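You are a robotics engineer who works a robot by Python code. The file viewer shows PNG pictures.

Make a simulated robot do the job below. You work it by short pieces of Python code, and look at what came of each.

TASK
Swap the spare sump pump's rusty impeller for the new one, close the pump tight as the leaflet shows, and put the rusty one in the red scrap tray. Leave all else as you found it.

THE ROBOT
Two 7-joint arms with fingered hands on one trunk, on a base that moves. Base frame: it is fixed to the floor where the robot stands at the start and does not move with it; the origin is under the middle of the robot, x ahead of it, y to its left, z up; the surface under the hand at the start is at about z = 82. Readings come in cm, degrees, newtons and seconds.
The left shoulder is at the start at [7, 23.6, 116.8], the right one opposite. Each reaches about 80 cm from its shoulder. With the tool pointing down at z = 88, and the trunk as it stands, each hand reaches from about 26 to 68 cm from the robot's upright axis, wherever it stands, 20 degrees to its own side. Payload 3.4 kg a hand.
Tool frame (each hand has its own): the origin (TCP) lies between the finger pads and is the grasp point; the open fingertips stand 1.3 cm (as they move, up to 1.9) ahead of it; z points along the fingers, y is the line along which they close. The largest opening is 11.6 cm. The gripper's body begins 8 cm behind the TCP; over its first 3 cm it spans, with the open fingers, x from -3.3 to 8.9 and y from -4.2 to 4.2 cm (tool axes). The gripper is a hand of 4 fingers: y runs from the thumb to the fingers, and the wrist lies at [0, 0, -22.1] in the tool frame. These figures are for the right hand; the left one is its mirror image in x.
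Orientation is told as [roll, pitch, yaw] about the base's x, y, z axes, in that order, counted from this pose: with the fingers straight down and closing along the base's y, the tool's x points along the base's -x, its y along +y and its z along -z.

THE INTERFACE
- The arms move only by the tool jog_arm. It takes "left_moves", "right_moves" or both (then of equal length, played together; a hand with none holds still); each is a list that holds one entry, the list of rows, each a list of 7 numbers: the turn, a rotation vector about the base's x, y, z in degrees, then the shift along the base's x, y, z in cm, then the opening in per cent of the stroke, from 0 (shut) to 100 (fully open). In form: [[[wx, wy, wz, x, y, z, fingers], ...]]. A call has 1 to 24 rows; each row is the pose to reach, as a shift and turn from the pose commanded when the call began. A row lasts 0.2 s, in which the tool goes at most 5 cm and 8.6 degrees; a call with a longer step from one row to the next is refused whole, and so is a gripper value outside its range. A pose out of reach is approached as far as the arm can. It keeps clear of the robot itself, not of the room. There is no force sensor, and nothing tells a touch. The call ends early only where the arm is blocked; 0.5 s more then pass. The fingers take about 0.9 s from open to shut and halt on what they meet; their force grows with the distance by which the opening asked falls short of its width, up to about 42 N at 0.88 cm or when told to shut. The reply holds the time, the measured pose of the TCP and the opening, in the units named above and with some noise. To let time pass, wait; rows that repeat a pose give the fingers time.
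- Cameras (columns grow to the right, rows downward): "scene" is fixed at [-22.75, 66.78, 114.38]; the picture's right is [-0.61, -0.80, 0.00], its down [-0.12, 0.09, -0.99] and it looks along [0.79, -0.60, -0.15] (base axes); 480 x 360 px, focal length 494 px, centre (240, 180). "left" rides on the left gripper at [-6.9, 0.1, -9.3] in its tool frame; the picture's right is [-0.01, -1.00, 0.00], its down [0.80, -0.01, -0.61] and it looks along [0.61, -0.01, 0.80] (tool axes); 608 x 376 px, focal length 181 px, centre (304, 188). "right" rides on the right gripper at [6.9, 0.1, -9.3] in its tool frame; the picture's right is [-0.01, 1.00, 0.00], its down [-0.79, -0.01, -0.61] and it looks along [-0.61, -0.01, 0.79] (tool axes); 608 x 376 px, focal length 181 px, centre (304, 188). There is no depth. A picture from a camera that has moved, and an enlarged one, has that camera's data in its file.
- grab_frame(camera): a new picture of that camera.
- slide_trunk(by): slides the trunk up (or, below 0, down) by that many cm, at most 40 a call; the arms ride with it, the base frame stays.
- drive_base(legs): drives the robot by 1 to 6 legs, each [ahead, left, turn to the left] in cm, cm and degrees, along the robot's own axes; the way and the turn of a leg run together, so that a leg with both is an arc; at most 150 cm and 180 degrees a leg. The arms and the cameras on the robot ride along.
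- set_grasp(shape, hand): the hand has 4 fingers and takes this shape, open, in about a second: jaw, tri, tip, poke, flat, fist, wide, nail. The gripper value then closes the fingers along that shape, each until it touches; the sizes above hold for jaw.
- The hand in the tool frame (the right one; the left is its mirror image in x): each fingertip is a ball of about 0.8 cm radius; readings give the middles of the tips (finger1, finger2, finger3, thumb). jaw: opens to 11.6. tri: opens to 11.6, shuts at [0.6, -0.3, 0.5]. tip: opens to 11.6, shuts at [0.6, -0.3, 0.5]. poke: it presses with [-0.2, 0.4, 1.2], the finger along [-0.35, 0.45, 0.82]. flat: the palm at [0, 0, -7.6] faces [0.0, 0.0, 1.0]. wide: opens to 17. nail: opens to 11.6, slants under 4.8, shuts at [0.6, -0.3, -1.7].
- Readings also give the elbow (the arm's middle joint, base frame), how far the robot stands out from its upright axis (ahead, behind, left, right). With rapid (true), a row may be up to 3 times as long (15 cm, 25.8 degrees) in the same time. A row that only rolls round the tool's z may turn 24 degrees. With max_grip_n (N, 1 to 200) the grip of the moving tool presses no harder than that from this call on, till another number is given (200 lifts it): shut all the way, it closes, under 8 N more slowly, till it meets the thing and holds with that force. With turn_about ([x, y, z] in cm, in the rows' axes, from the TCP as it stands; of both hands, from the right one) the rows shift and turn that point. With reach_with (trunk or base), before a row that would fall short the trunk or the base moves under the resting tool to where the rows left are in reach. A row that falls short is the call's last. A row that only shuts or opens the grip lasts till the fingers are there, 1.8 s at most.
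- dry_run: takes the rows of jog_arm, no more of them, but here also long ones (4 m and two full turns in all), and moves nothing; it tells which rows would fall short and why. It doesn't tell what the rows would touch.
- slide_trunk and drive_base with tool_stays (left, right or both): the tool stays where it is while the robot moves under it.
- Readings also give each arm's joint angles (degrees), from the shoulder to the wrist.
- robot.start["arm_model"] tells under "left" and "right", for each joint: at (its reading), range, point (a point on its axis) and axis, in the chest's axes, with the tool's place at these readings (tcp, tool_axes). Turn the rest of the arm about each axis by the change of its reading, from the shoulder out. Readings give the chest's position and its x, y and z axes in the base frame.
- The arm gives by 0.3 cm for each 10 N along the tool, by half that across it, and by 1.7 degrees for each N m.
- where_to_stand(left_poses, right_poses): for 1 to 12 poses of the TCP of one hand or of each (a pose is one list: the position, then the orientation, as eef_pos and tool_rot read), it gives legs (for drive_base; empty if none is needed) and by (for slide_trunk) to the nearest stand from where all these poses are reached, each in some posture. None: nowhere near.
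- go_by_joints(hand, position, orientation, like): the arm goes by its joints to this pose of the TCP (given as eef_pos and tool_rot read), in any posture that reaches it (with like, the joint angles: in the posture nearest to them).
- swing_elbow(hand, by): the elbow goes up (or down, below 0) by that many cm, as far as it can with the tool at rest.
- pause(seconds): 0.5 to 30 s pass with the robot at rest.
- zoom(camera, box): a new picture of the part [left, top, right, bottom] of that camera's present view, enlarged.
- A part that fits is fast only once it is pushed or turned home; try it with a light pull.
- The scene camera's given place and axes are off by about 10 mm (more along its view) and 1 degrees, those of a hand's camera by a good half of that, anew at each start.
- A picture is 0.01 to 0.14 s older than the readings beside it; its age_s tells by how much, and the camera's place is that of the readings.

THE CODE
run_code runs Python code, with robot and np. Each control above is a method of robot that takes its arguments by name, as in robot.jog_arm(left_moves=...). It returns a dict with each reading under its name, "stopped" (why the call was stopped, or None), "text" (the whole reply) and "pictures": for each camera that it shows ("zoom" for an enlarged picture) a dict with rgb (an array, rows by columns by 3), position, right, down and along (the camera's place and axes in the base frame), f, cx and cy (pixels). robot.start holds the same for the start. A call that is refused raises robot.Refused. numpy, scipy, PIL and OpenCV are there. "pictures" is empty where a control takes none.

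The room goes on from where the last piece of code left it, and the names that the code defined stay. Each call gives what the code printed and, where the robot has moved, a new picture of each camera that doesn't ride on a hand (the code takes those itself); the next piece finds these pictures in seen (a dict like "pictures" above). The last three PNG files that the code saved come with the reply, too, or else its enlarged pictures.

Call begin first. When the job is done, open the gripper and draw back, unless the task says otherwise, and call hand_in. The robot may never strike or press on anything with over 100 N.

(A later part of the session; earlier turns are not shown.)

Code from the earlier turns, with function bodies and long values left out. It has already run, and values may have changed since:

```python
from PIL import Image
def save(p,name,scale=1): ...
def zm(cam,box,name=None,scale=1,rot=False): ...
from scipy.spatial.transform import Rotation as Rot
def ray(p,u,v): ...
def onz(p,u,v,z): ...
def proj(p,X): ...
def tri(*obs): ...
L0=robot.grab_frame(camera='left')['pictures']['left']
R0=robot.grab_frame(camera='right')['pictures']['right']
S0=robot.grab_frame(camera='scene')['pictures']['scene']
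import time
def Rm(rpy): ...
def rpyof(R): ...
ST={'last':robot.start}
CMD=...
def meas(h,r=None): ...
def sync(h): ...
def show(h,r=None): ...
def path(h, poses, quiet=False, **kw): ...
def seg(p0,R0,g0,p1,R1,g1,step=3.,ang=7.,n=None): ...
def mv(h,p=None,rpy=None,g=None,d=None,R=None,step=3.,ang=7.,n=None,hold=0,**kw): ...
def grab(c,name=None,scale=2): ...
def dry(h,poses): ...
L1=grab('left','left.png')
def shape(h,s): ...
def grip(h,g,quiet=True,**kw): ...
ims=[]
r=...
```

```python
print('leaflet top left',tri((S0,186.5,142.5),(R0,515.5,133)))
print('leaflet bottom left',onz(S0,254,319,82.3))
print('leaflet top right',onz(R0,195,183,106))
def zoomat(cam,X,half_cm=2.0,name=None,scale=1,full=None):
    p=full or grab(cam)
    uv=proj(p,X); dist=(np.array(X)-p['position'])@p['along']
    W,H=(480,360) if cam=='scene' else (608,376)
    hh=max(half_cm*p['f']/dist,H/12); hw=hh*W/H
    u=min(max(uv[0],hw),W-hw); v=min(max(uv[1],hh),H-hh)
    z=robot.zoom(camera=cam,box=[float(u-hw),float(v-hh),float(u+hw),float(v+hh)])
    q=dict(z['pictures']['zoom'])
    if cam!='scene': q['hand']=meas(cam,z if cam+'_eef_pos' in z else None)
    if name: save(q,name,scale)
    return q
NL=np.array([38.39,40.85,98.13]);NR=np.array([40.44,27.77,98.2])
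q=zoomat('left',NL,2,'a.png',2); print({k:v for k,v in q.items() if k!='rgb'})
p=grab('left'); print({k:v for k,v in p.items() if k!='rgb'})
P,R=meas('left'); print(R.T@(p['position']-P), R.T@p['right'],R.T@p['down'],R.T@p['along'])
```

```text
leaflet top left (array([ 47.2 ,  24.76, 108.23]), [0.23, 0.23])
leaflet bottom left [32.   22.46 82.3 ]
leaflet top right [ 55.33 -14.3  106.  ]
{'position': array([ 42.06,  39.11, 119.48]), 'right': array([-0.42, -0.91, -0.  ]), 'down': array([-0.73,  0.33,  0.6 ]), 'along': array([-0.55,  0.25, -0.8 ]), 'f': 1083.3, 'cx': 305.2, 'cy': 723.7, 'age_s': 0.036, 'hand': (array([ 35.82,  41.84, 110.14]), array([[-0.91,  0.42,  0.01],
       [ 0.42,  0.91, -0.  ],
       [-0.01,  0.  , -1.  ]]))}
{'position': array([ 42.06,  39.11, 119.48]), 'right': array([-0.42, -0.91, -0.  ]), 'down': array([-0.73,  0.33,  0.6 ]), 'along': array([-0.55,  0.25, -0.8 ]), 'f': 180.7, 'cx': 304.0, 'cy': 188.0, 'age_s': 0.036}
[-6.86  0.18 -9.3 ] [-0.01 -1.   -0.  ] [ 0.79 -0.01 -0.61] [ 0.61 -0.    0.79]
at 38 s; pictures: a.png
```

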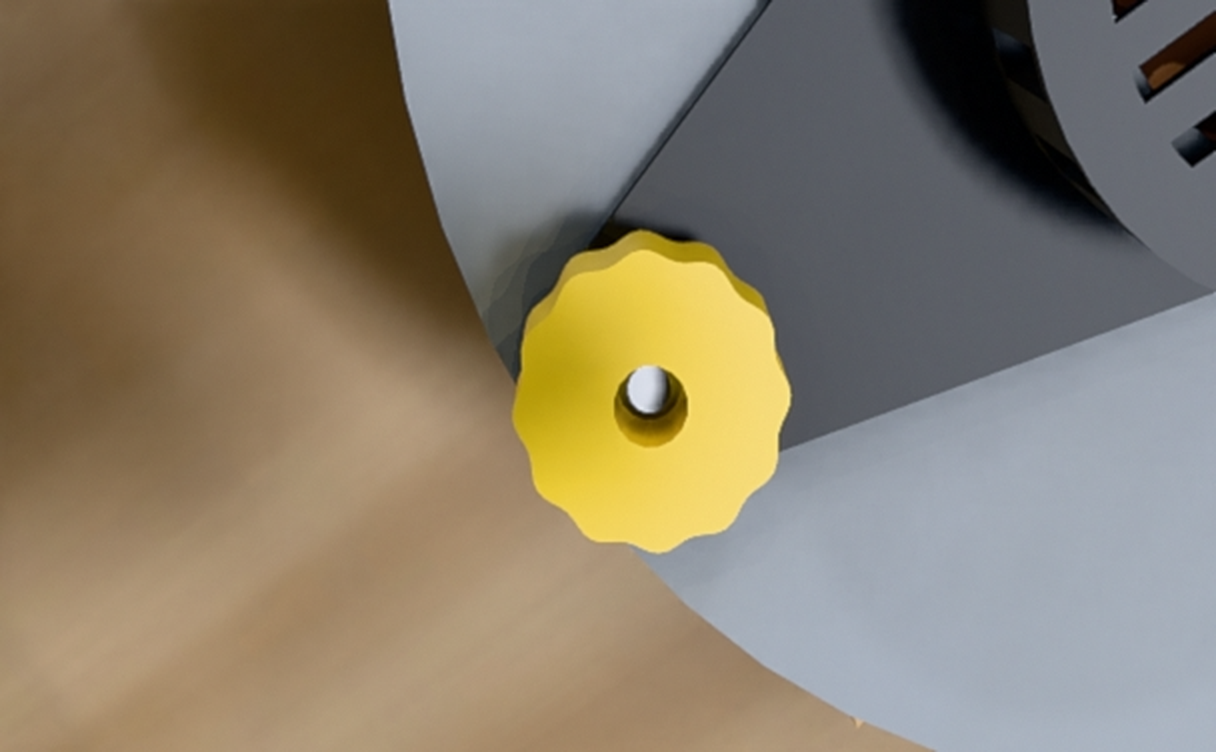

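```python
VIEWS=[]
def takeview():
    p=dict(grab('left')); p['hand']=meas('left')
    v=dict(full=p)
    for k,X in dict(NL=NL,NR=NR).items():
        uv=proj(p,X)
        if 10<uv[0]<598 and 10<uv[1]<366: v[k]=zoomat('left',X,2,full=p)
    VIEWS.append(v); return v
t0=time.time()
for pos,rpy in [([36,36,112],[0,0,0]),([38,31,112],[0,-20,0]),([39,30,112],[0,0,90]),([43,33,113],[0,0,180]),([38,38,112],[0,0,-80]),([38,33,112],[0,-15,-40])]:
    if rpy[2]==-80: mv('left',[39,35,113],[0,0,50],ang=8,quiet=True)
    mv('left',pos,rpy,ang=8,hold=1); takeview()
print(time.time()-t0)
def sheet(ps,name,cols=2,scale=1):
    ims=[np.asarray(p['rgb'] if isinstance(p,dict) else p) for p in ps]
    while len(ims)%cols: ims.append(np.zeros_like(ims[0]))
    im=Image.fromarray(np.vstack([np.hstack(ims[i:i+cols]) for i in range(0,len(ims),cols)]).astype('uint8'))
    if scale!=1: im=im.resize((int(im.width*scale),int(im.height*scale)),Image.LANCZOS)
    im.save(name)
sheet([v['full'] for v in VIEWS],'a.png')
sheet([v['NL'] for v in VIEWS if 'NL' in v],'b.png')
sheet([v['NR'] for v in VIEWS if 'NR' in v],'c.png')
```

```text
left t 39.2 pos [35.83, 35.93, 112.07] rot [0.0, -0.2, 0.2] gap 1.7 q [9.0, 117.9, 10.5, 115.9, -56.7, 94.3, -62.2] stop None
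left t 40.4 pos [37.95, 30.91, 112.25] rot [0.1, -20.1, -0.2] gap 1.7 q [20.4, 112.9, 8.0, 131.5, -67.5, 80.8, -48.9] stop None
left t 43.4 pos [38.94, 29.9, 112.19] rot [0.1, 0.0, 89.8] gap 1.7 q [-4.7, 132.4, 19.6, 113.2, -46.6, 83.7, 30.0] stop None
left t 46.3 pos [42.91, 32.89, 113.14] rot [0.1, -0.3, 179.8] gap 1.7 q [-11.9, 134.5, 20.6, 101.0, -46.6, 85.7, 112.1] stop None
left t 54.2 pos [37.83, 37.93, 112.14] rot [-0.2, -0.3, -79.8] gap 1.7 q [-19.1, 103.3, 44.3, 109.4, -68.8, 108.2, -139.8] stop None
left t 56.0 pos [37.96, 32.84, 112.17] rot [-0.3, -14.8, -39.8] gap 1.7 q [-12.7, 94.4, 44.0, 120.3, -68.2, 99.2, -92.6] stop None
30.99399757385254
at 56 s; pictures: scene, a.png, b.png, c.png
```

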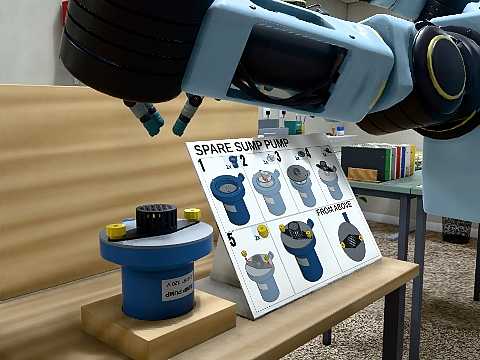

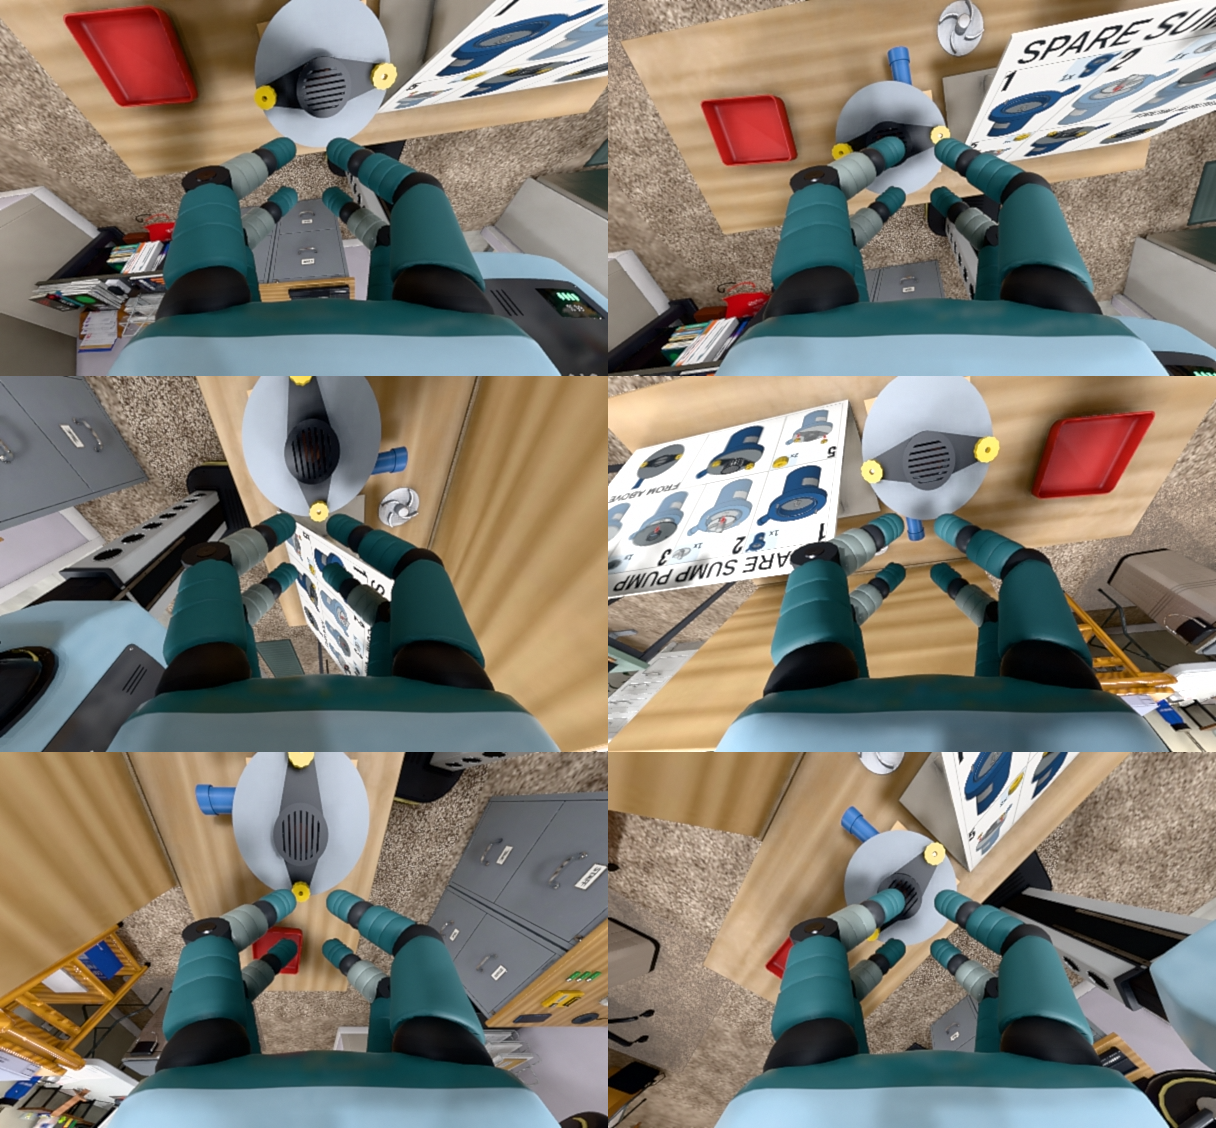

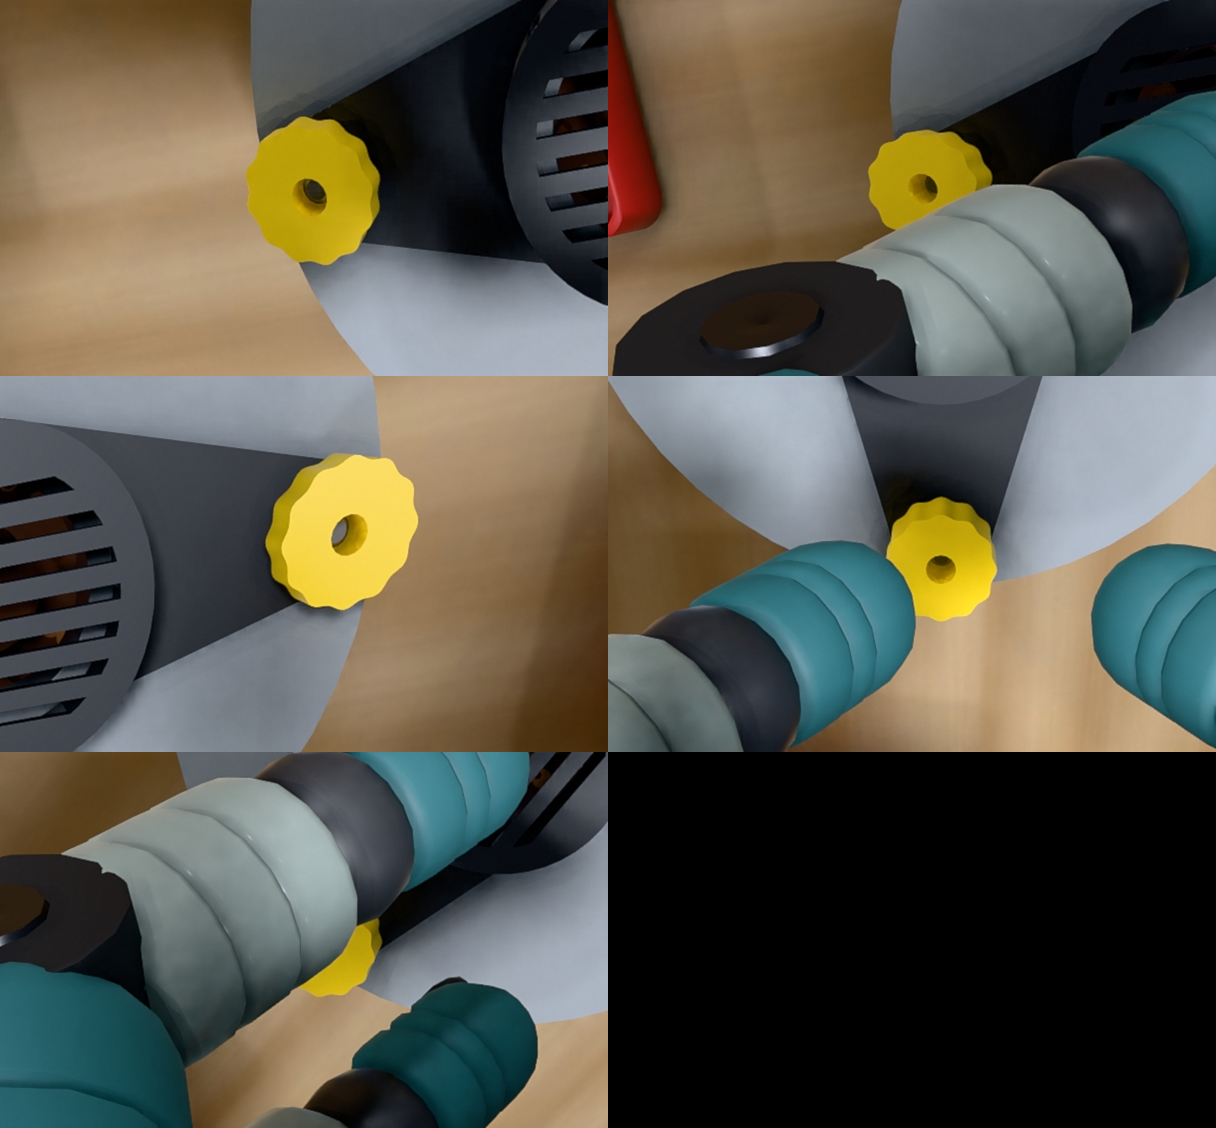

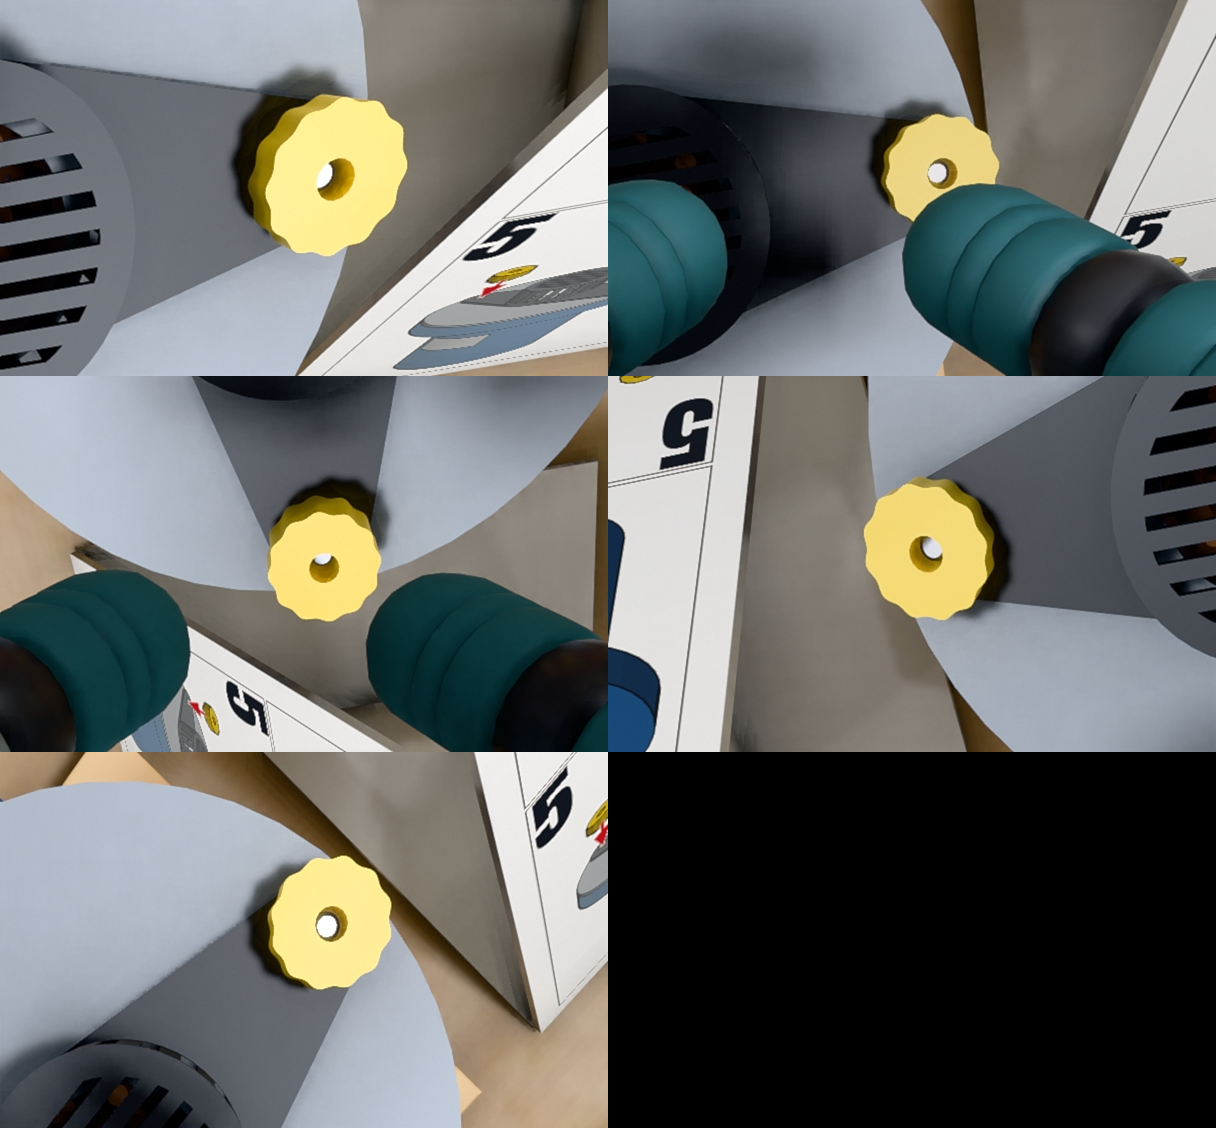

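```python
from scipy.optimize import least_squares
import cv2
V=VIEWS
OBS={'NL':[(V[0]['NL'],310.5,194),(V[1]['NL'],315,188),(V[3]['NL'],349.5,159),(V[4]['NL'],332.5,193.5),(q,325.5,203)],
     'NR':[(V[0]['NR'],336,178),(V[1]['NR'],334,173),(V[2]['NR'],323.5,192),(V[3]['NR'],318,177.5),(V[5]['NR'],331.5,171.5)],
     'LB':[(V[5]['NR'],541,279),(V[2]['NR'],72,180)]}
def corr(p,x):
    C=np.array([p['right'],p['down'],p['along']]).T
    u,_,vt=np.linalg.svd(C); C=u@vt
    C2=C@Rot.from_rotvec(np.radians(x[3:6])).as_matrix()
    r=dict(p); r['position']=np.array(p['position'])+C@x[:3]; r['right'],r['down'],r['along']=C2.T
    return r
# SIFT tracks on full pictures
sift=cv2.SIFT_create(4000,contrastThreshold=0.02)
fulls=[v['full'] for v in V]+[L0,L1]
def feats(p):
    im=cv2.resize(cv2.cvtColor(np.asarray(p['rgb']),cv2.COLOR_RGB2GRAY),None,fx=2,fy=2,interpolation=cv2.INTER_CUBIC)
    k,d=sift.detectAndCompute(im,None); return np.array([kk.pt for kk in k])/2+0.25,d
F=[feats(p) for p in fulls]
pairs=[]
bf=cv2.BFMatcher()
for i in range(len(fulls)):
    for j in range(i+1,len(fulls)):
        for m,n_ in bf.knnMatch(F[i][1],F[j][1],k=2):
            if m.distance<0.7*n_.distance:
                a,b=F[i][0][m.queryIdx],F[j][0][m.trainIdx]
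                if np.linalg.norm(a-b)<3: continue
                X,_=tri((fulls[i],*a),(fulls[j],*b))
                if (X-fulls[i]['position'])@fulls[i]['along']>8 and np.linalg.norm(proj(fulls[i],X)-a)<4 and X[2]>-20: pairs.append((i,j,a,b))
print(len(pairs))
def res(x,use=True):
    r=[]
    for k,ob in OBS.items():
        oc=[(corr(p,x),u,v) for p,u,v in ob]; X,_=tri(*oc)
        for p,u,v in oc: r+=list((proj(p,X)-[u,v])/p['f']*180.7/0.3)
    if use:
        fc=[corr(p,x) for p in fulls]
        for i,j,a,b in pairs:
            o1,d1=ray(fc[i],*a);o2,d2=ray(fc[j],*b); n=np.cross(o2-o1,d1); n/=np.linalg.norm(n)
            r.append(n@d2*180.7/0.7)
    r+=list(x[:3]/0.5)+list(x[3:]/0.6)
    return np.array(r)
for use in (False,True):
    s=least_squares(res,np.zeros(6),args=(use,),loss='soft_l1'); print(s.x,np.sqrt(np.diag(np.linalg.inv(s.jac.T@s.jac))))
    for k,ob in OBS.items(): print(k,tri(*[(corr(p,s.x),u,v) for p,u,v in ob]))
CAL={'left':s.x}
for v in V:
    p=v['full'];P,R=p['hand']; print(R.T@(p['position']-P),np.round(R.T@p['along'],4).tolist())
```

```text
2559
[-0.5   0.13 -0.33 -0.65  0.03  0.2 ] [0.09 0.28 0.14 0.68 0.22 0.34]
NL (array([38.12, 41.1 , 98.59]), [0.07, 0.06, 0.03, 0.05, 0.06])
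NR (array([40.41, 27.65, 98.73]), [0.07, 0.05, 0.1, 0.03, 0.05])
LB (array([32.94, 22.75, 85.84]), [0.01, 0.01])
[-0.4   0.51 -0.31  0.28 -0.19  0.29] [0.02 0.03 0.05 0.03 0.02 0.04]
NL (array([38.13, 41.1 , 98.61]), [0.08, 0.07, 0.14, 0.05, 0.11])
NR (array([40.42, 27.58, 98.6 ]), [0.02, 0.06, 0.06, 0.09, 0.04])
LB (array([32.48, 21.97, 82.99]), [0.01, 0.01])
[-6.94  0.17 -9.39] [0.606, -0.0029, 0.7955]
[-6.83  0.15 -9.17] [0.6064, -0.0086, 0.7951]
[-6.87  0.13 -9.27] [0.6053, -0.0067, 0.7959]
[-7.02 -0.04 -9.26] [0.6059, -0.0055, 0.7955]
[-6.87  0.15 -9.08] [0.6084, -0.0057, 0.7935]
[-6.72  0.11 -9.3 ] [0.6051, -0.0053, 0.7961]
at 56 s; pictures: none, as the robot has not moved
```

```python
A=[];B=[];C=[]
for i in range(6):
    r=robot.pause(seconds=0.5); ST['last']=r
    r2=robot.grab_frame(camera='left'); p=r2['pictures']['left']
    A.append(r['left_eef_pos']+r['left_tool_rot']);B.append(list(p['position'])+list(np.array(p['along'])*57.3)); C.append(r2.get('left_eef_pos'))
print(np.array(A));print(np.array(B));print(C)
x=CAL['left']
fc=[corr(v['full'],x) for v in V]
sheet([V[1]['full']],'a.png',1,2); sheet([V[3]['full']],'b.png',1,2)
```

```text
[[ 37.95  32.84 112.18  -0.3  -14.9  -39.9 ]
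 [ 37.95  32.85 112.17  -0.3  -14.8  -39.9 ]
 [ 37.95  32.85 112.17  -0.3  -14.8  -39.9 ]
 [ 37.95  32.85 112.17  -0.3  -14.8  -39.9 ]
 [ 37.95  32.85 112.17  -0.3  -14.8  -39.9 ]
 [ 37.95  32.85 112.17  -0.3  -14.8  -39.9 ]]
[[ 41.22  30.33 122.89 -17.16  13.55 -52.96]
 [ 41.22  30.33 122.88 -17.16  13.57 -52.96]
 [ 41.22  30.33 122.88 -17.16  13.57 -52.96]
 [ 41.22  30.33 122.88 -17.16  13.57 -52.96]
 [ 41.22  30.33 122.88 -17.16  13.57 -52.96]
 [ 41.22  30.33 122.88 -17.16  13.57 -52.96]]
[None, None, None, None, None, None]
at 59 s; pictures: scene, a.png, b.png
```

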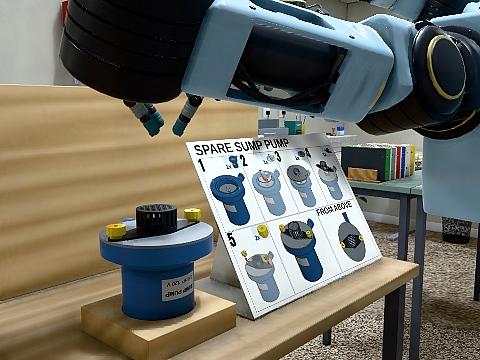

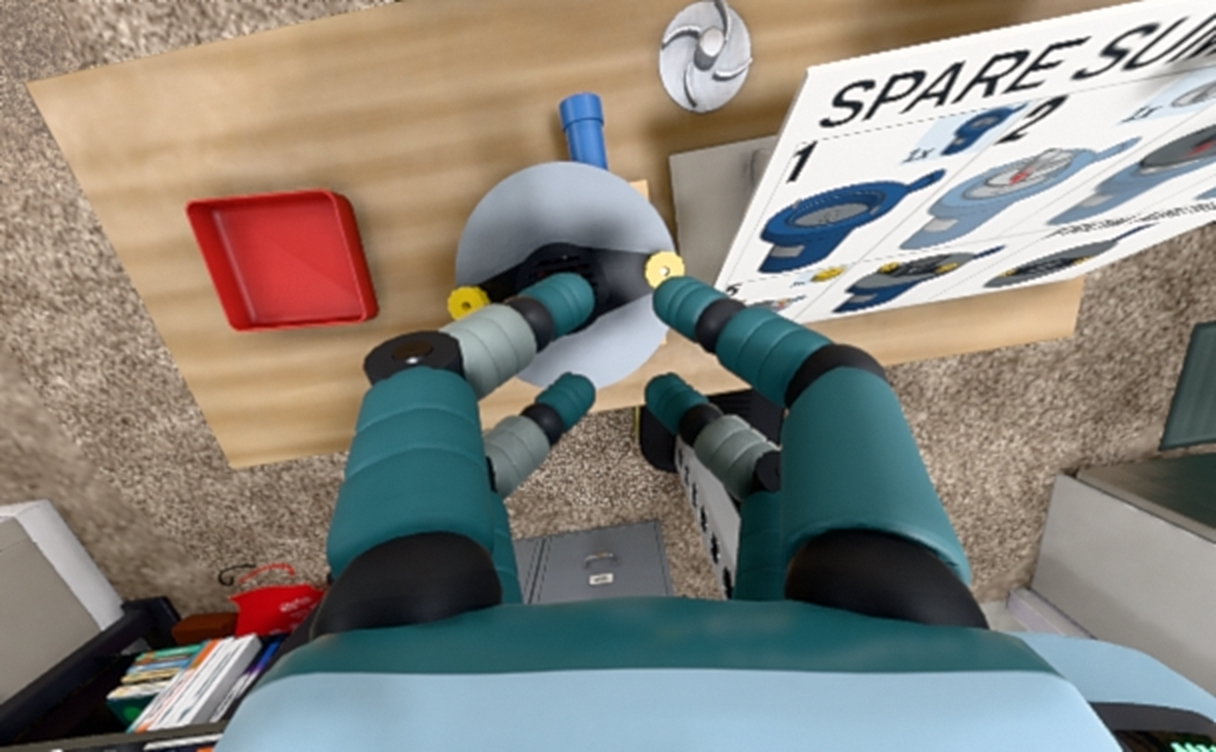

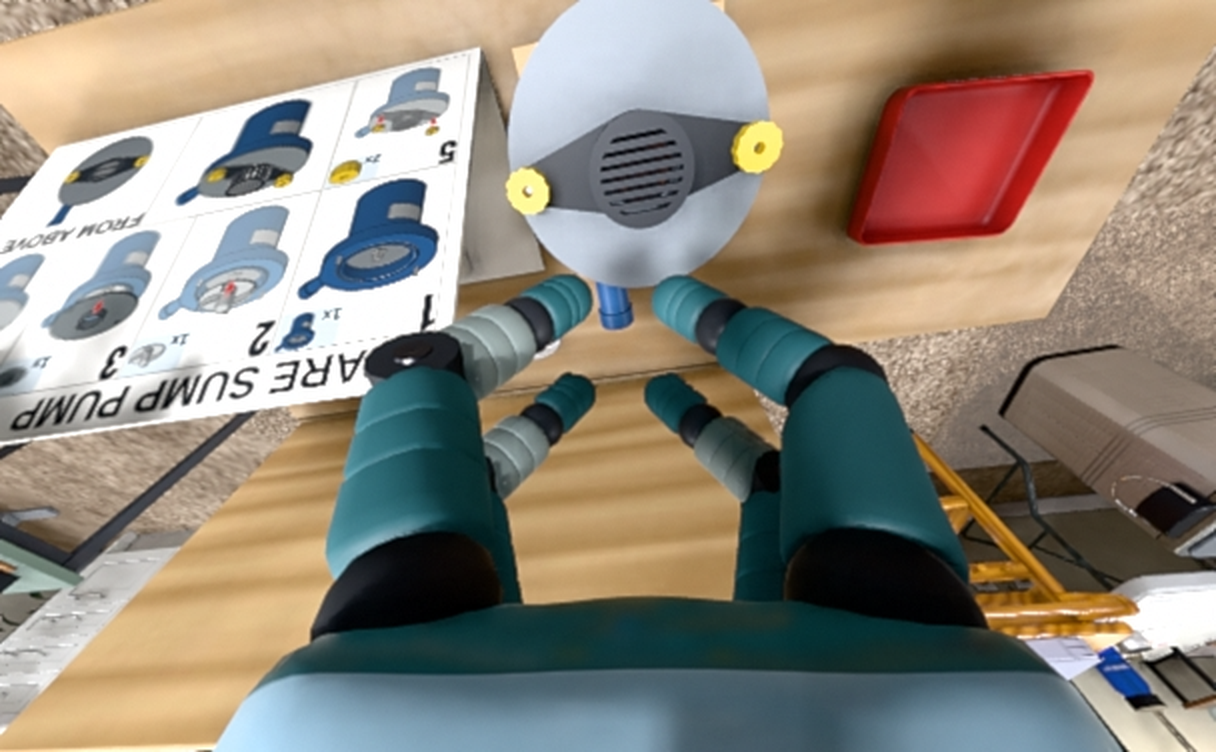

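```python
cl=lambda p: corr(p,CAL['left'])
NL=np.array([38.13,41.1,98.6]);NR=np.array([40.42,27.6,98.6])
LB,e=tri((cl(V[5]['NR']),541,279),(cl(V[2]['NR']),72,180),(fc[3],240,23.7)); print('LB',LB,e)
print('LT',tri((fc[1],404,33.3),(S0,186.5,142.5),(R0,515.5,133)))
print('stand corner',tri((fc[1],334.5,77.3),(fc[3],271.5,134.5),(cl(L1),384,170)))
print('table BL',tri((fc[1],13,40.5),(cl(L1),167,147),(fc[3],524,159)))
print('tray corner',tri((fc[1],171,95.5),(cl(L1),269,182),(fc[3],426,121)))
SZ=zm('scene',[90,195,220,285],'a.png',2)
print({k:v for k,v in SZ.items() if k!='rgb'})
print(proj(SZ,NL)*2,proj(SZ,NR)*2)
```

```text
LB [32.3  21.79 82.32] [0.06, 0.1, 0.12]
LT (array([ 47.33,  24.57, 108.35]), [0.24, 0.31, 0.27])
stand corner (array([51.49, 25.01, 81.68]), [0.22, 0.14, 0.1])
table BL (array([57.77, 88.13, 81.66]), [0.31, 0.13, 0.24])
tray corner (array([47.7 , 58.02, 83.91]), [0.33, 0.14, 0.25])
{'position': array([-22.75,  66.78, 114.38]), 'right': array([-0.61, -0.8 ,  0.  ]), 'down': array([-0.12,  0.09, -0.99]), 'along': array([ 0.79, -0.6 , -0.15]), 'f': 1826.0, 'cx': 553.8, 'cy': -41.5, 'age_s': 0.075}
[193.59 239.98] [765.49 123.82]
at 59 s; pictures: a.png
```

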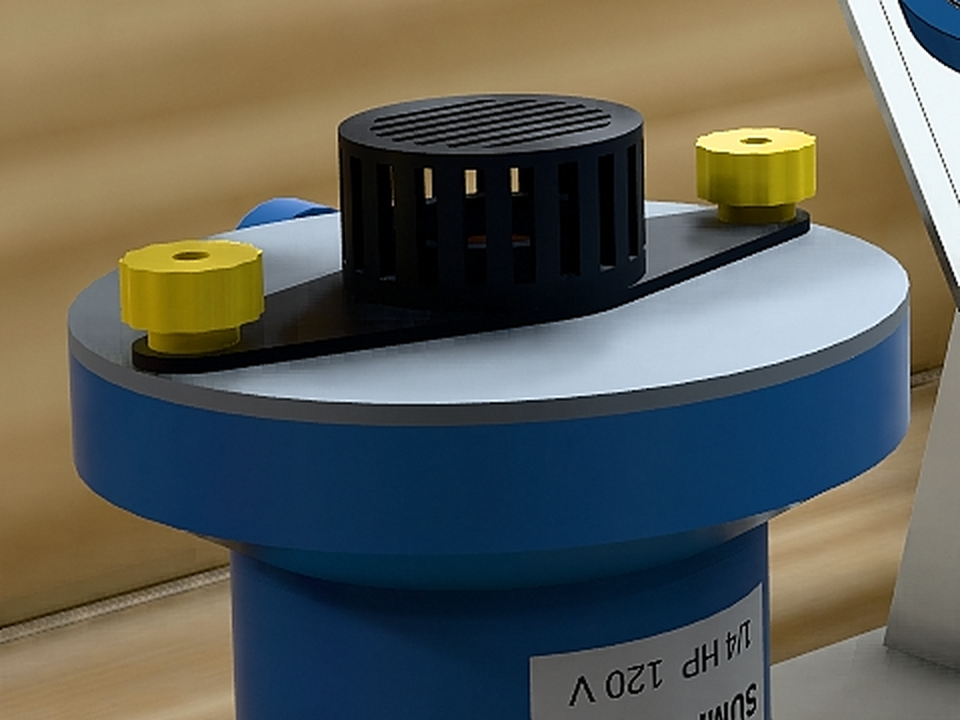

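```python
LT=np.array([47.33,24.57,108.35])
def rs(x):
    a=corr(SZ,x);b=corr(S0,x)
    r=list((proj(a,NL)-np.array([187.5,256])/2)/1.0)+list((proj(a,NR)-np.array([756.5,141])/2)/1.0)
    r+=list((proj(b,LB)-[254,319.5])/1.5)+list((proj(b,LT)-[186.5,142.5])/2.5)
    return r+list(x[:3]/1.0)+list(x[3:]/1.0)
s=least_squares(rs,np.zeros(6));CAL['scene']=s.x;print(s.x,s.fun)
cs=lambda p: corr(p,CAL['scene'])
SZc=cs(SZ)
PC=(NL+NR)/2;print('centre',PC,np.linalg.norm(NL-NR),np.degrees(np.arctan2(*(NL-NR)[[1,0]])))
def circ(c,r,z,n=360):
    a=np.linspace(0,2*np.pi,n); return np.c_[c[0]+r*np.cos(a),c[1]+r*np.sin(a),np.full(n,z)]
def fitrz(p,c,pts,r0,z0,sc=2):
    def f(x):
        uv=proj(p,circ(c,x[0],x[1],3000))*sc
        return [np.min(np.linalg.norm(uv-np.array(t),axis=1)) for t in pts]
    s=least_squares(f,[r0,z0],diff_step=1e-4); return s.x,np.round(s.fun,1)
print('strainer top',fitrz(SZc,PC,[(338,130),(643,118),(490,94),(490,154)],2.9,100))
print('cover top',fitrz(SZc,PC,[(68,318),(910,280),(390,403),(700,375)],8,96.5))
print('cover bottom',fitrz(SZc,PC,[(69,335),(910,298),(390,425)],8,96.1))
print('flange bottom',fitrz(SZc,PC,[(73,460),(910,420),(390,553)],8,94))
print('nut top',fitrz(SZc,NL,[(119,257),(262,256),(190,273)],1.25,98.6))
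print('nut bottom',fitrz(SZc,NL,[(121,316),(264,314),(190,333)],1.25,97.6))
print('collar bottom',fitrz(SZc,NL,[(147,343),(241,341),(190,355)],.8,97.1))
print('LT again',tri((fc[1],404,33.3),(cs(S0),186.5,142.5)))
```

```text
[-0.06 -0.26 -0.34  0.11  0.19 -0.27] [-0.12 -0.04  0.16  0.05  0.17 -0.18 -0.48  0.22 -0.06 -0.26 -0.34  0.11
  0.19 -0.27]
centre [39.28 34.35 98.6 ] 13.692848498395065 99.62741944689019
strainer top (array([  2.91, 100.03]), array([0.8, 1.2, 1. , 0.6]))
cover top (array([ 8.05, 96.81]), array([2.3, 2.6, 2.8, 2.4]))
cover bottom (array([ 8.04, 96.37]), array([3.1, 3.2, 0.6]))
flange bottom (array([ 8.05, 94.06]), array([2. , 2.2, 0.4]))
nut top (array([ 1.29, 98.57]), array([1.7, 1.5, 1.9]))
nut bottom (array([ 1.29, 97.47]), array([1.8, 1.6, 1.9]))
collar bottom (array([ 0.87, 96.96]), array([2.1, 1.5, 1.8]))
LT again (array([ 47.47,  24.33, 108.41]), [0.06, 0.06])
at 59 s; pictures: none, as the robot has not moved
```

```python
AZ=99.62
def finger_pts(ytip,xs,sg):
    b=np.array([2.97,-8.15]);t=np.array([ytip,0.5]);L1,L2=4.7,5.17
    d=np.linalg.norm(t-b);u=(t-b)/d;a=(L1**2-L2**2+d*d)/(2*d);h=np.sqrt(max(L1**2-a*a,0))
    k=b+a*u+h*np.array([u[1],-u[0]])
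    P=[];r=[]
    for s in np.linspace(0,1,12): P.append(t+(k-t)*s); r.append(0.8+0.12*s+(0.15 if s==1 else 0))
    for s in np.linspace(0.2,1,6): P.append(k+(b-k)*s); r.append(1.15)
    P=np.array(P); return np.c_[np.full(len(P),xs),sg*P[:,0],P[:,1]],np.array(r)
def handpts(gaps):
    Ps=[];rs=[]
    for xs,gap in gaps:
        for sg in (1,-1):
            P,r=finger_pts(gap/2+0.8,xs,sg);Ps.append(P);rs.append(r)
    B=np.array([[x,y,z] for x in np.linspace(-2.3,2.3,4) for y in np.linspace(-3.3,3.3,5) for z in (-8.8,-11)]+[[x,y,z] for x in (-4,-6,-7.9) for y in (-1.5,0,1.5) for z in (-9,-11)])
    Ps.append(B);rs.append(np.ones(len(B)))
    return np.vstack(Ps),np.concatenate(rs)
LT=np.array([47.45,24.35,108.4])
e1=np.array([np.cos(np.radians(AZ-180)),np.sin(np.radians(AZ-180)),0]);e2=LT-LB;e2-=e1*(e2@e1);LH=np.linalg.norm(e2);e2/=LH;e3=np.cross(e1,e2)
if e3[2]>0: e3=-e3
def dcyl(X,c,r,ztop):
    a=np.linalg.norm(X[:,:2]-c[:2],axis=1)-r;b=X[:,2]-ztop
    return np.where((a>0)&(b>0),np.hypot(a,b),np.maximum(a,b))
def dleaf(X):
    Y=X-LB;a=np.maximum(0,np.maximum(-Y@e1,Y@e1-40));b=np.maximum(0,Y@e2-LH);c=np.maximum(0,np.maximum(-Y@e3,Y@e3-0.5))
    return np.sqrt(a*a+b*b+c*c)
def Rtilt(yaw,tilt): return Rm([0,tilt,yaw])
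def clear(G,xs,yaw,tilt,gap):
    R=Rtilt(yaw,tilt);P=G-R@np.array([xs,0,0.5]);H,r=handpts([(-1.9,gap),(1.9,gap)]);X=P+H@R.T
    return (dcyl(X,PC,2.92,100.05)-r).min(),(dleaf(X)-r).min(),(X[:,2]-r).min()-96.8
for nm,N,xs,tilts in (('L far',NL,1.9,(0,-10)),('R near',NR,-1.9,(0,10,20,30,40))):
    G=N-[0,0,0.55]
    for t in tilts:
        print(nm,t)
        for k in (0,1): print('  ',' '.join('%5.1f'%clear(G,xs,AZ+d,t,3.4)[k] for d in range(-80,81,10)))
print(Rtilt(AZ,20)[:,2])
```

```text
L far 0
    -0.5  -0.2   0.3   0.9   1.5   2.2   2.7   3.1   3.6   3.1   2.7   2.2   1.5   0.9   0.3  -0.2  -0.5
    12.1  12.2  12.6  13.1  13.7  14.5  15.3  16.1  16.8  17.0  16.5  15.7  14.8  14.1  13.4  12.8  12.4
L far -10
    -0.6  -0.4  -0.1   0.5   1.1   1.8   2.5   3.1   3.6   3.1   2.5   1.8   1.1   0.5  -0.1  -0.4  -0.6
    12.0  12.0  12.2  12.6  13.1  13.8  14.2  14.5  15.0  15.5  15.6  14.9  14.1  13.4  12.8  12.4  12.1
R near 0
    -0.5  -0.2   0.3   0.9   1.5   2.2   2.7   3.1   3.6   3.1   2.7   2.2   1.5   0.9   0.3  -0.2  -0.5
     0.2  -0.2  -0.8  -0.6  -0.1  -0.8  -1.1  -1.1  -0.6   0.1   0.4  -0.3  -0.8  -0.8  -0.8  -0.9  -1.0
R near 10
    -0.6  -0.4  -0.1   0.5   1.1   1.8   2.5   3.1   3.6   3.1   2.5   1.8   1.1   0.5  -0.1  -0.4  -0.6
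    -0.2  -0.7  -0.7  -0.0   0.0  -0.8  -1.1  -0.4   0.4   1.1   0.7   0.0  -0.6  -0.8  -0.8  -0.9  -0.9
R near 20
    -0.7  -0.6  -0.4   0.1   0.6   1.3   2.0   2.7   3.4   2.7   2.0   1.3   0.6   0.1  -0.4  -0.6  -0.7
    -0.7  -1.0  -0.2   0.5  -0.3  -1.0  -0.6  -0.3   0.3   1.0   1.1   0.4  -0.2  -0.6  -0.6  -0.6  -0.6
R near 30
    -0.8  -0.8  -0.7  -0.4   0.1   0.8   1.6   2.2   2.2   2.2   1.6   0.8   0.1  -0.4  -0.7  -0.8  -0.8
    -1.1  -0.4   0.5  -0.0  -0.6  -0.2  -0.3  -0.1   0.4   1.0   1.5   0.9   0.3  -0.3  -0.3  -0.2  -0.2
R near 40
    -0.9  -1.0  -1.0  -0.7  -0.3   0.3   1.0   0.8   0.7   0.8   1.0   0.3  -0.3  -0.7  -1.0  -1.0  -0.9
    -0.4   0.4  -0.0  -0.5  -0.0   0.2   0.0   0.3   0.7   1.2   1.8   1.4   0.8   0.3   0.0   0.1   0.2
[ 0.06 -0.34 -0.94]
at 59 s; pictures: none, as the robot has not moved
```

```python
from PIL import ImageDraw
def gp(G,xs,yaw,tilt=0):
    R=Rtilt(yaw,tilt); return np.array(G,float)-R@np.array([xs,0,0.5]),R
def gpct(gap): return gap/11.6*100
def tipsw(h='left',r=None):
    r=r or ST['last'];P,R=meas(h,r); return P+np.array(r[h+'_fingertips'])@R.T
def over(p,name,circles=(),balls=(),pts=(),lines=(),scale=2):
    im=Image.fromarray(np.asarray(p['rgb']).astype('uint8')); im=im.resize((int(im.width*scale),int(im.height*scale)),Image.LANCZOS); d=ImageDraw.Draw(im)
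    for c,r,z in circles:
        for u in proj(p,circ(c,r,z,72))*scale: d.ellipse([u[0]-1,u[1]-1,u[0]+1,u[1]+1],fill=(255,0,0))
    for b in balls:
        v=b-p['position'];D=np.linalg.norm(v);v/=D;a=np.cross(v,p['right']);a/=np.linalg.norm(a);bb=np.cross(v,a)
        t=np.linspace(0,2*np.pi,48)[:,None]
        for u in proj(p,b+0.8*(np.cos(t)*a+np.sin(t)*bb))*scale: d.ellipse([u[0]-1,u[1]-1,u[0]+1,u[1]+1],fill=(255,0,255))
    for X in pts:
        u=proj(p,X)*scale; d.line([u[0]-6,u[1],u[0]+6,u[1]],fill=(0,255,0)); d.line([u[0],u[1]-6,u[0],u[1]+6],fill=(0,255,0))
    for a,b in lines:
        d.line([*(proj(p,a)*scale),*(proj(p,b)*scale)],fill=(0,255,255))
    if name: im.save(name)
    return np.asarray(im)
GL=NL-[0,0,0.55]
mv('left',[38,40,112],[0,0,AZ],g=gpct(3.8),ang=8)
P,R=gp(GL+[0,0,5],1.9,AZ); mv('left',P,R=R,hold=1)
z=cl(zoomat('left',NL+[0,0,2.5],5)); over(z,'a.png',[(NL,1.27,98.6)],tipsw(),[NL])
print(ST['last']['left_elbow'],tipsw())
```

```text
left t 63.2 pos [37.88, 39.9, 112.14] rot [0.2, -0.1, 99.5] gap 3.56 q [-11.7, 103.4, 36.3, 107.3, -69.5, 108.4, 35.7] stop None
left t 64.3 pos [37.76, 43.04, 103.72] rot [0.2, -0.1, 99.5] gap 3.56 q [-12.1, 88.7, 30.0, 111.7, -84.6, 107.1, 31.5] stop None
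[9.54, 50.99, 116.68] [[ 34.74  44.46 103.21]
 [ 35.47  40.7  103.23]
 [ 40.74  41.59 103.19]
 [ 40.14  45.37 103.26]]
at 64 s; pictures: scene, a.png
```

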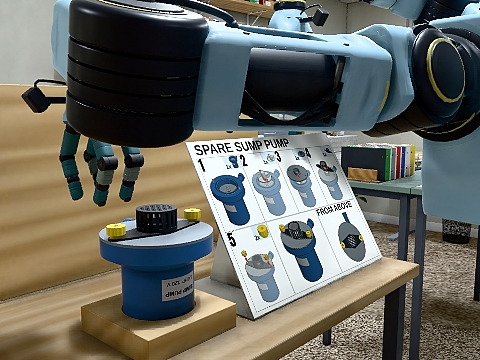

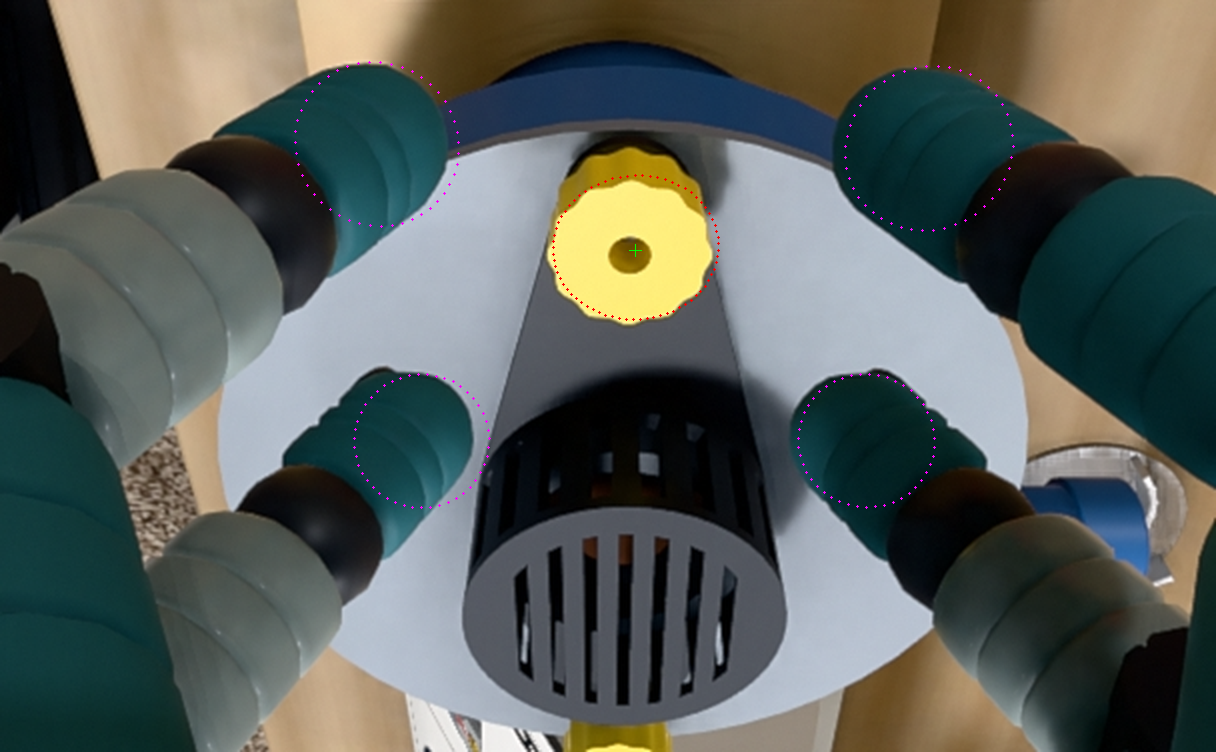

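```python
r=robot.slide_trunk(by=10,tool_stays='left'); ST['last']=r; show('left'); show('right'); sync('right'); print(r['left_elbow'])
sync('left')
P,R=gp(GL+[0,0,3],1.9,AZ-50); mv('left',P,R=R)
P,R=gp(GL,1.9,AZ-50); mv('left',P,R=R,step=1,hold=1)
print(P,tipsw())
z=cl(zoomat('left',NL,3.5)); over(z,'a.png',[(NL,1.27,98.6)],tipsw(),[NL])
zm('scene',[60,160,220,280],'b.png',2)
```

```text
left t 66.5 pos [37.79, 43.03, 103.67] rot [0.1, -0.1, 99.5] gap 3.56 q [-24.5, 81.9, 27.3, 114.7, -95.9, 95.5, 30.4] stop None
right t 66.5 pos [46.73, 1.82, 128.23] rot [-0.1, 0.0, 0.0] gap 11.6 q [125.2, 3.4, -96.9, 61.5, -56.7, 102.6, 149.7] stop None
[8.14, 50.6, 123.64]
left t 68.8 pos [39.26, 42.34, 101.45] rot [0.0, 0.2, 49.8] gap 3.56 q [-25.3, 90.8, 19.7, 111.6, -91.4, 84.6, -18.2] stop None
left t 70.0 pos [39.38, 42.52, 98.57] rot [0.1, 0.2, 49.8] gap 3.56 q [-28.8, 93.3, 16.5, 110.7, -91.7, 77.5, -17.9] stop None
[39.36 42.55 98.55] [[38.51 45.74 98.05]
 [36.12 42.75 98.08]
 [40.2  39.31 98.05]
 [42.7  42.22 98.11]]
at 70 s; pictures: scene, a.png, b.png
```

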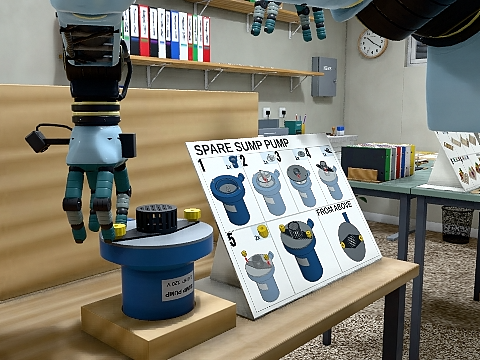

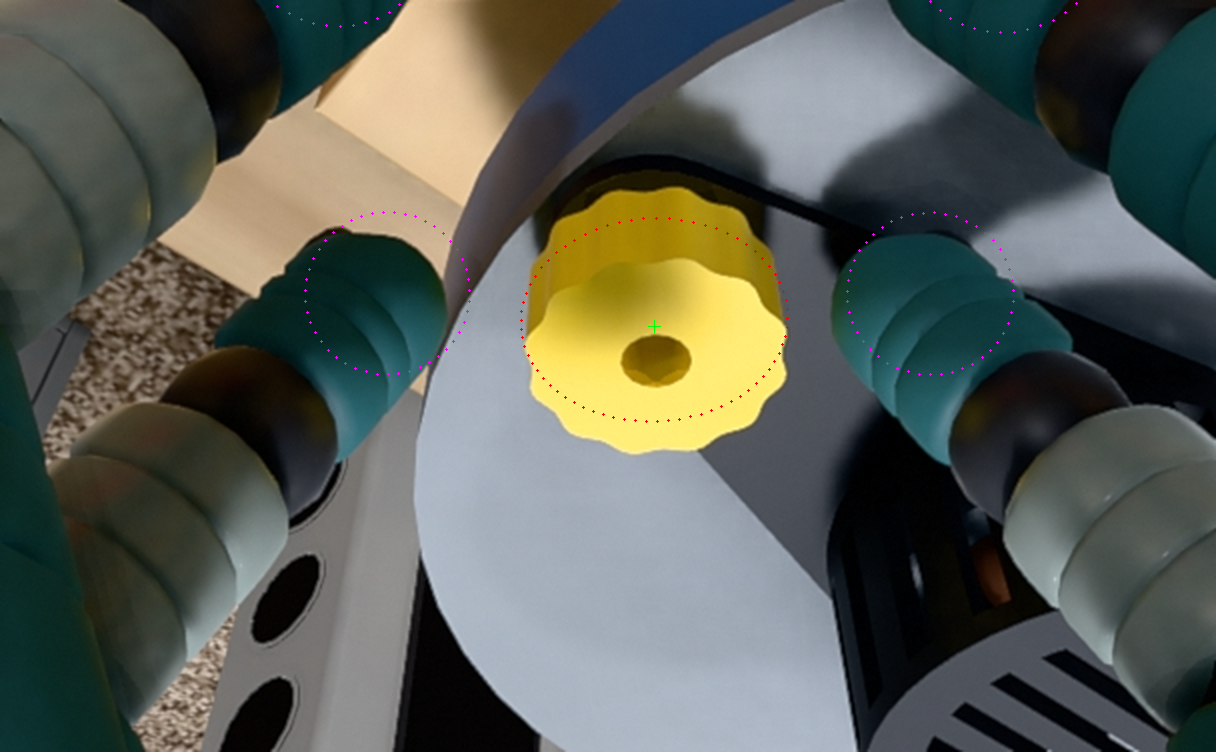

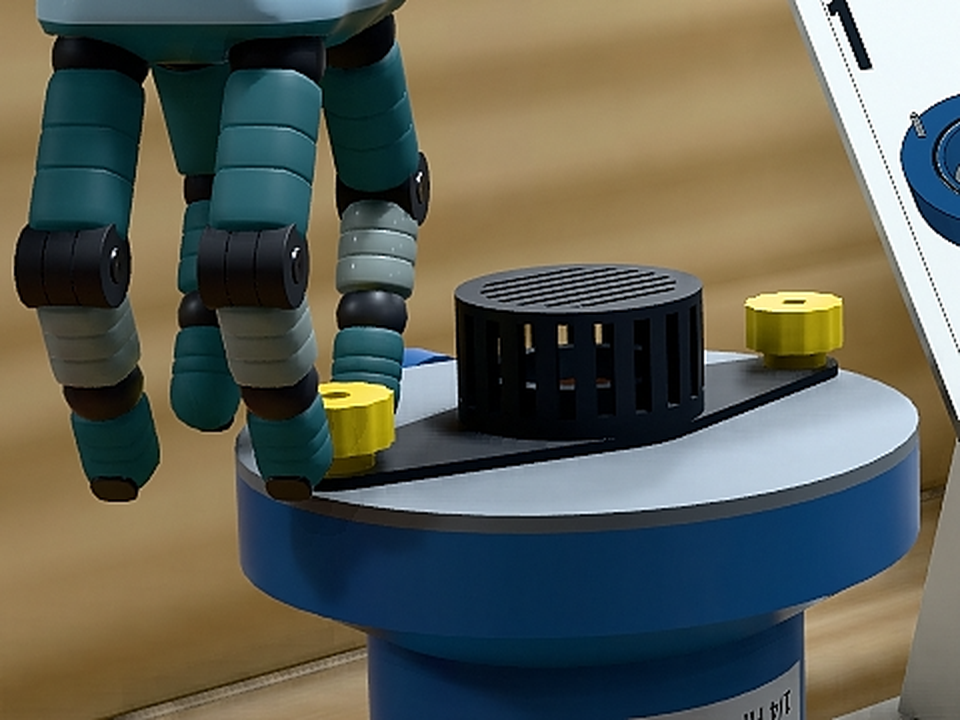

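```python
Zb=zoomat('left',NL,3.5)
def Cof(p):
    C=np.array([p['right'],p['down'],p['along']]).T;u,_,vt=np.linalg.svd(C);return u@vt
allp=[v['full'] for v in V]+[q,Zb]
MP=np.mean([p['hand'][1].T@(p['position']-p['hand'][0]) for p in allp],0)
MR=Rot.from_matrix([p['hand'][1].T@Cof(p) for p in allp]).mean().as_matrix()
print(MP,MR.T)
MP=np.array([-6.88,0.11,-9.27])
def toolpose(p,h='left'):
    P,R=p['hand'];R2=Cof(p)@MR.T;Ra=Rot.from_matrix([R,R2]).mean().as_matrix()
    P2=p['position']-Ra@MP
    return (P+P2)/2,Ra
def camtool(p,x):
    r=dict(p);r['position']=MP+MR@x[:3];r['right'],r['down'],r['along']=(MR@Rot.from_rotvec(np.radians(x[3:6])).as_matrix()).T;return r
def camworld(p,x,pose=None):
    P,R=pose or toolpose(p);t=camtool(p,x);r=dict(p);r['position']=P+R@t['position']
    for k in ('right','down','along'): r[k]=R@t[k]
    return r
OBS['NL'].append((Zb,656.5/2,360.5/2))
OBS['LB'].append((V[3]['full'],240,23.7))
SIL=[((1.9,1),[(446,300),(372,233),(432,262)]),((1.9,-1),[(832,305),(905,234),(848,262)])]
fulls2=[v['full'] for v in V]
pairs2=[pp for pp in pairs if pp[1]<6]
rng=np.random.default_rng(0);pairs2=[pairs2[i] for i in rng.permutation(len(pairs2))[:600]]
TP=[toolpose(p) for p in fulls2]
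def res2(x):
    r=[]
    for k,ob in OBS.items():
        oc=[(camworld(p,x),u,v) for p,u,v in ob]; X,_=tri(*oc)
        for p,u,v in oc: r+=list((proj(p,X)-[u,v])/p['f']*((X-p['position'])@p['along'])/0.07)
    fc=[camworld(p,x,t) for p,t in zip(fulls2,TP)]
    for i,j,a,b in pairs2:
        o1,d1=ray(fc[i],*a);o2,d2=ray(fc[j],*b); n=np.cross(o2-o1,d1); n/=np.linalg.norm(n)
        r.append(n@d2*180.7/4)
    t=camtool(Zb,x)
    for (xs,sg),pts in SIL:
        c=np.array([xs,sg*x[6],0.47])
        for u,v in pts:
            o,d=ray(t,u/2,v/2); r.append((np.linalg.norm(np.cross(c-o,d))-0.8)/0.07)
    r+=list(x[:3]/0.4)+list(x[3:6]/0.5)
    return np.array(r)
s=least_squares(res2,np.r_[CAL['left'],2.7],loss='soft_l1');print(s.x,np.sqrt(np.diag(np.linalg.inv(s.jac.T@s.jac))),s.fun[-12:-6])
for k,ob in OBS.items(): print(k,tri(*[(camworld(p,s.x),u,v) for p,u,v in ob]))
print(onz(camtool(Zb,s.x),656.5/2,360.5/2,-0.05),toolpose(Zb)[0],Zb['hand'][0])
```

```text
[-6.85  0.14 -9.26] [[-0.01 -1.   -0.  ]
 [ 0.8  -0.01 -0.61]
 [ 0.61 -0.01  0.8 ]]
[-0.36  0.42 -0.27  0.08 -0.12  0.09  2.69] [0.05 0.06 0.1  0.16 0.15 0.18 0.05] [-0.15 -0.35  0.11 -0.08 -0.05  0.23]
NL (array([38.14, 40.98, 98.84]), [0.03, 0.05, 0.08, 0.03, 0.06, 0.04])
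NR (array([40.44, 27.6 , 98.79]), [0.03, 0.05, 0.03, 0.04, 0.02])
LB (array([32.55, 22.03, 83.41]), [0.03, 0.03, 0.04])
[ 2.06 -0.15 -0.05] [39.28 42.5  98.6 ] [39.38 42.52 98.57]
at 70 s; pictures: 112_zoom.png
```

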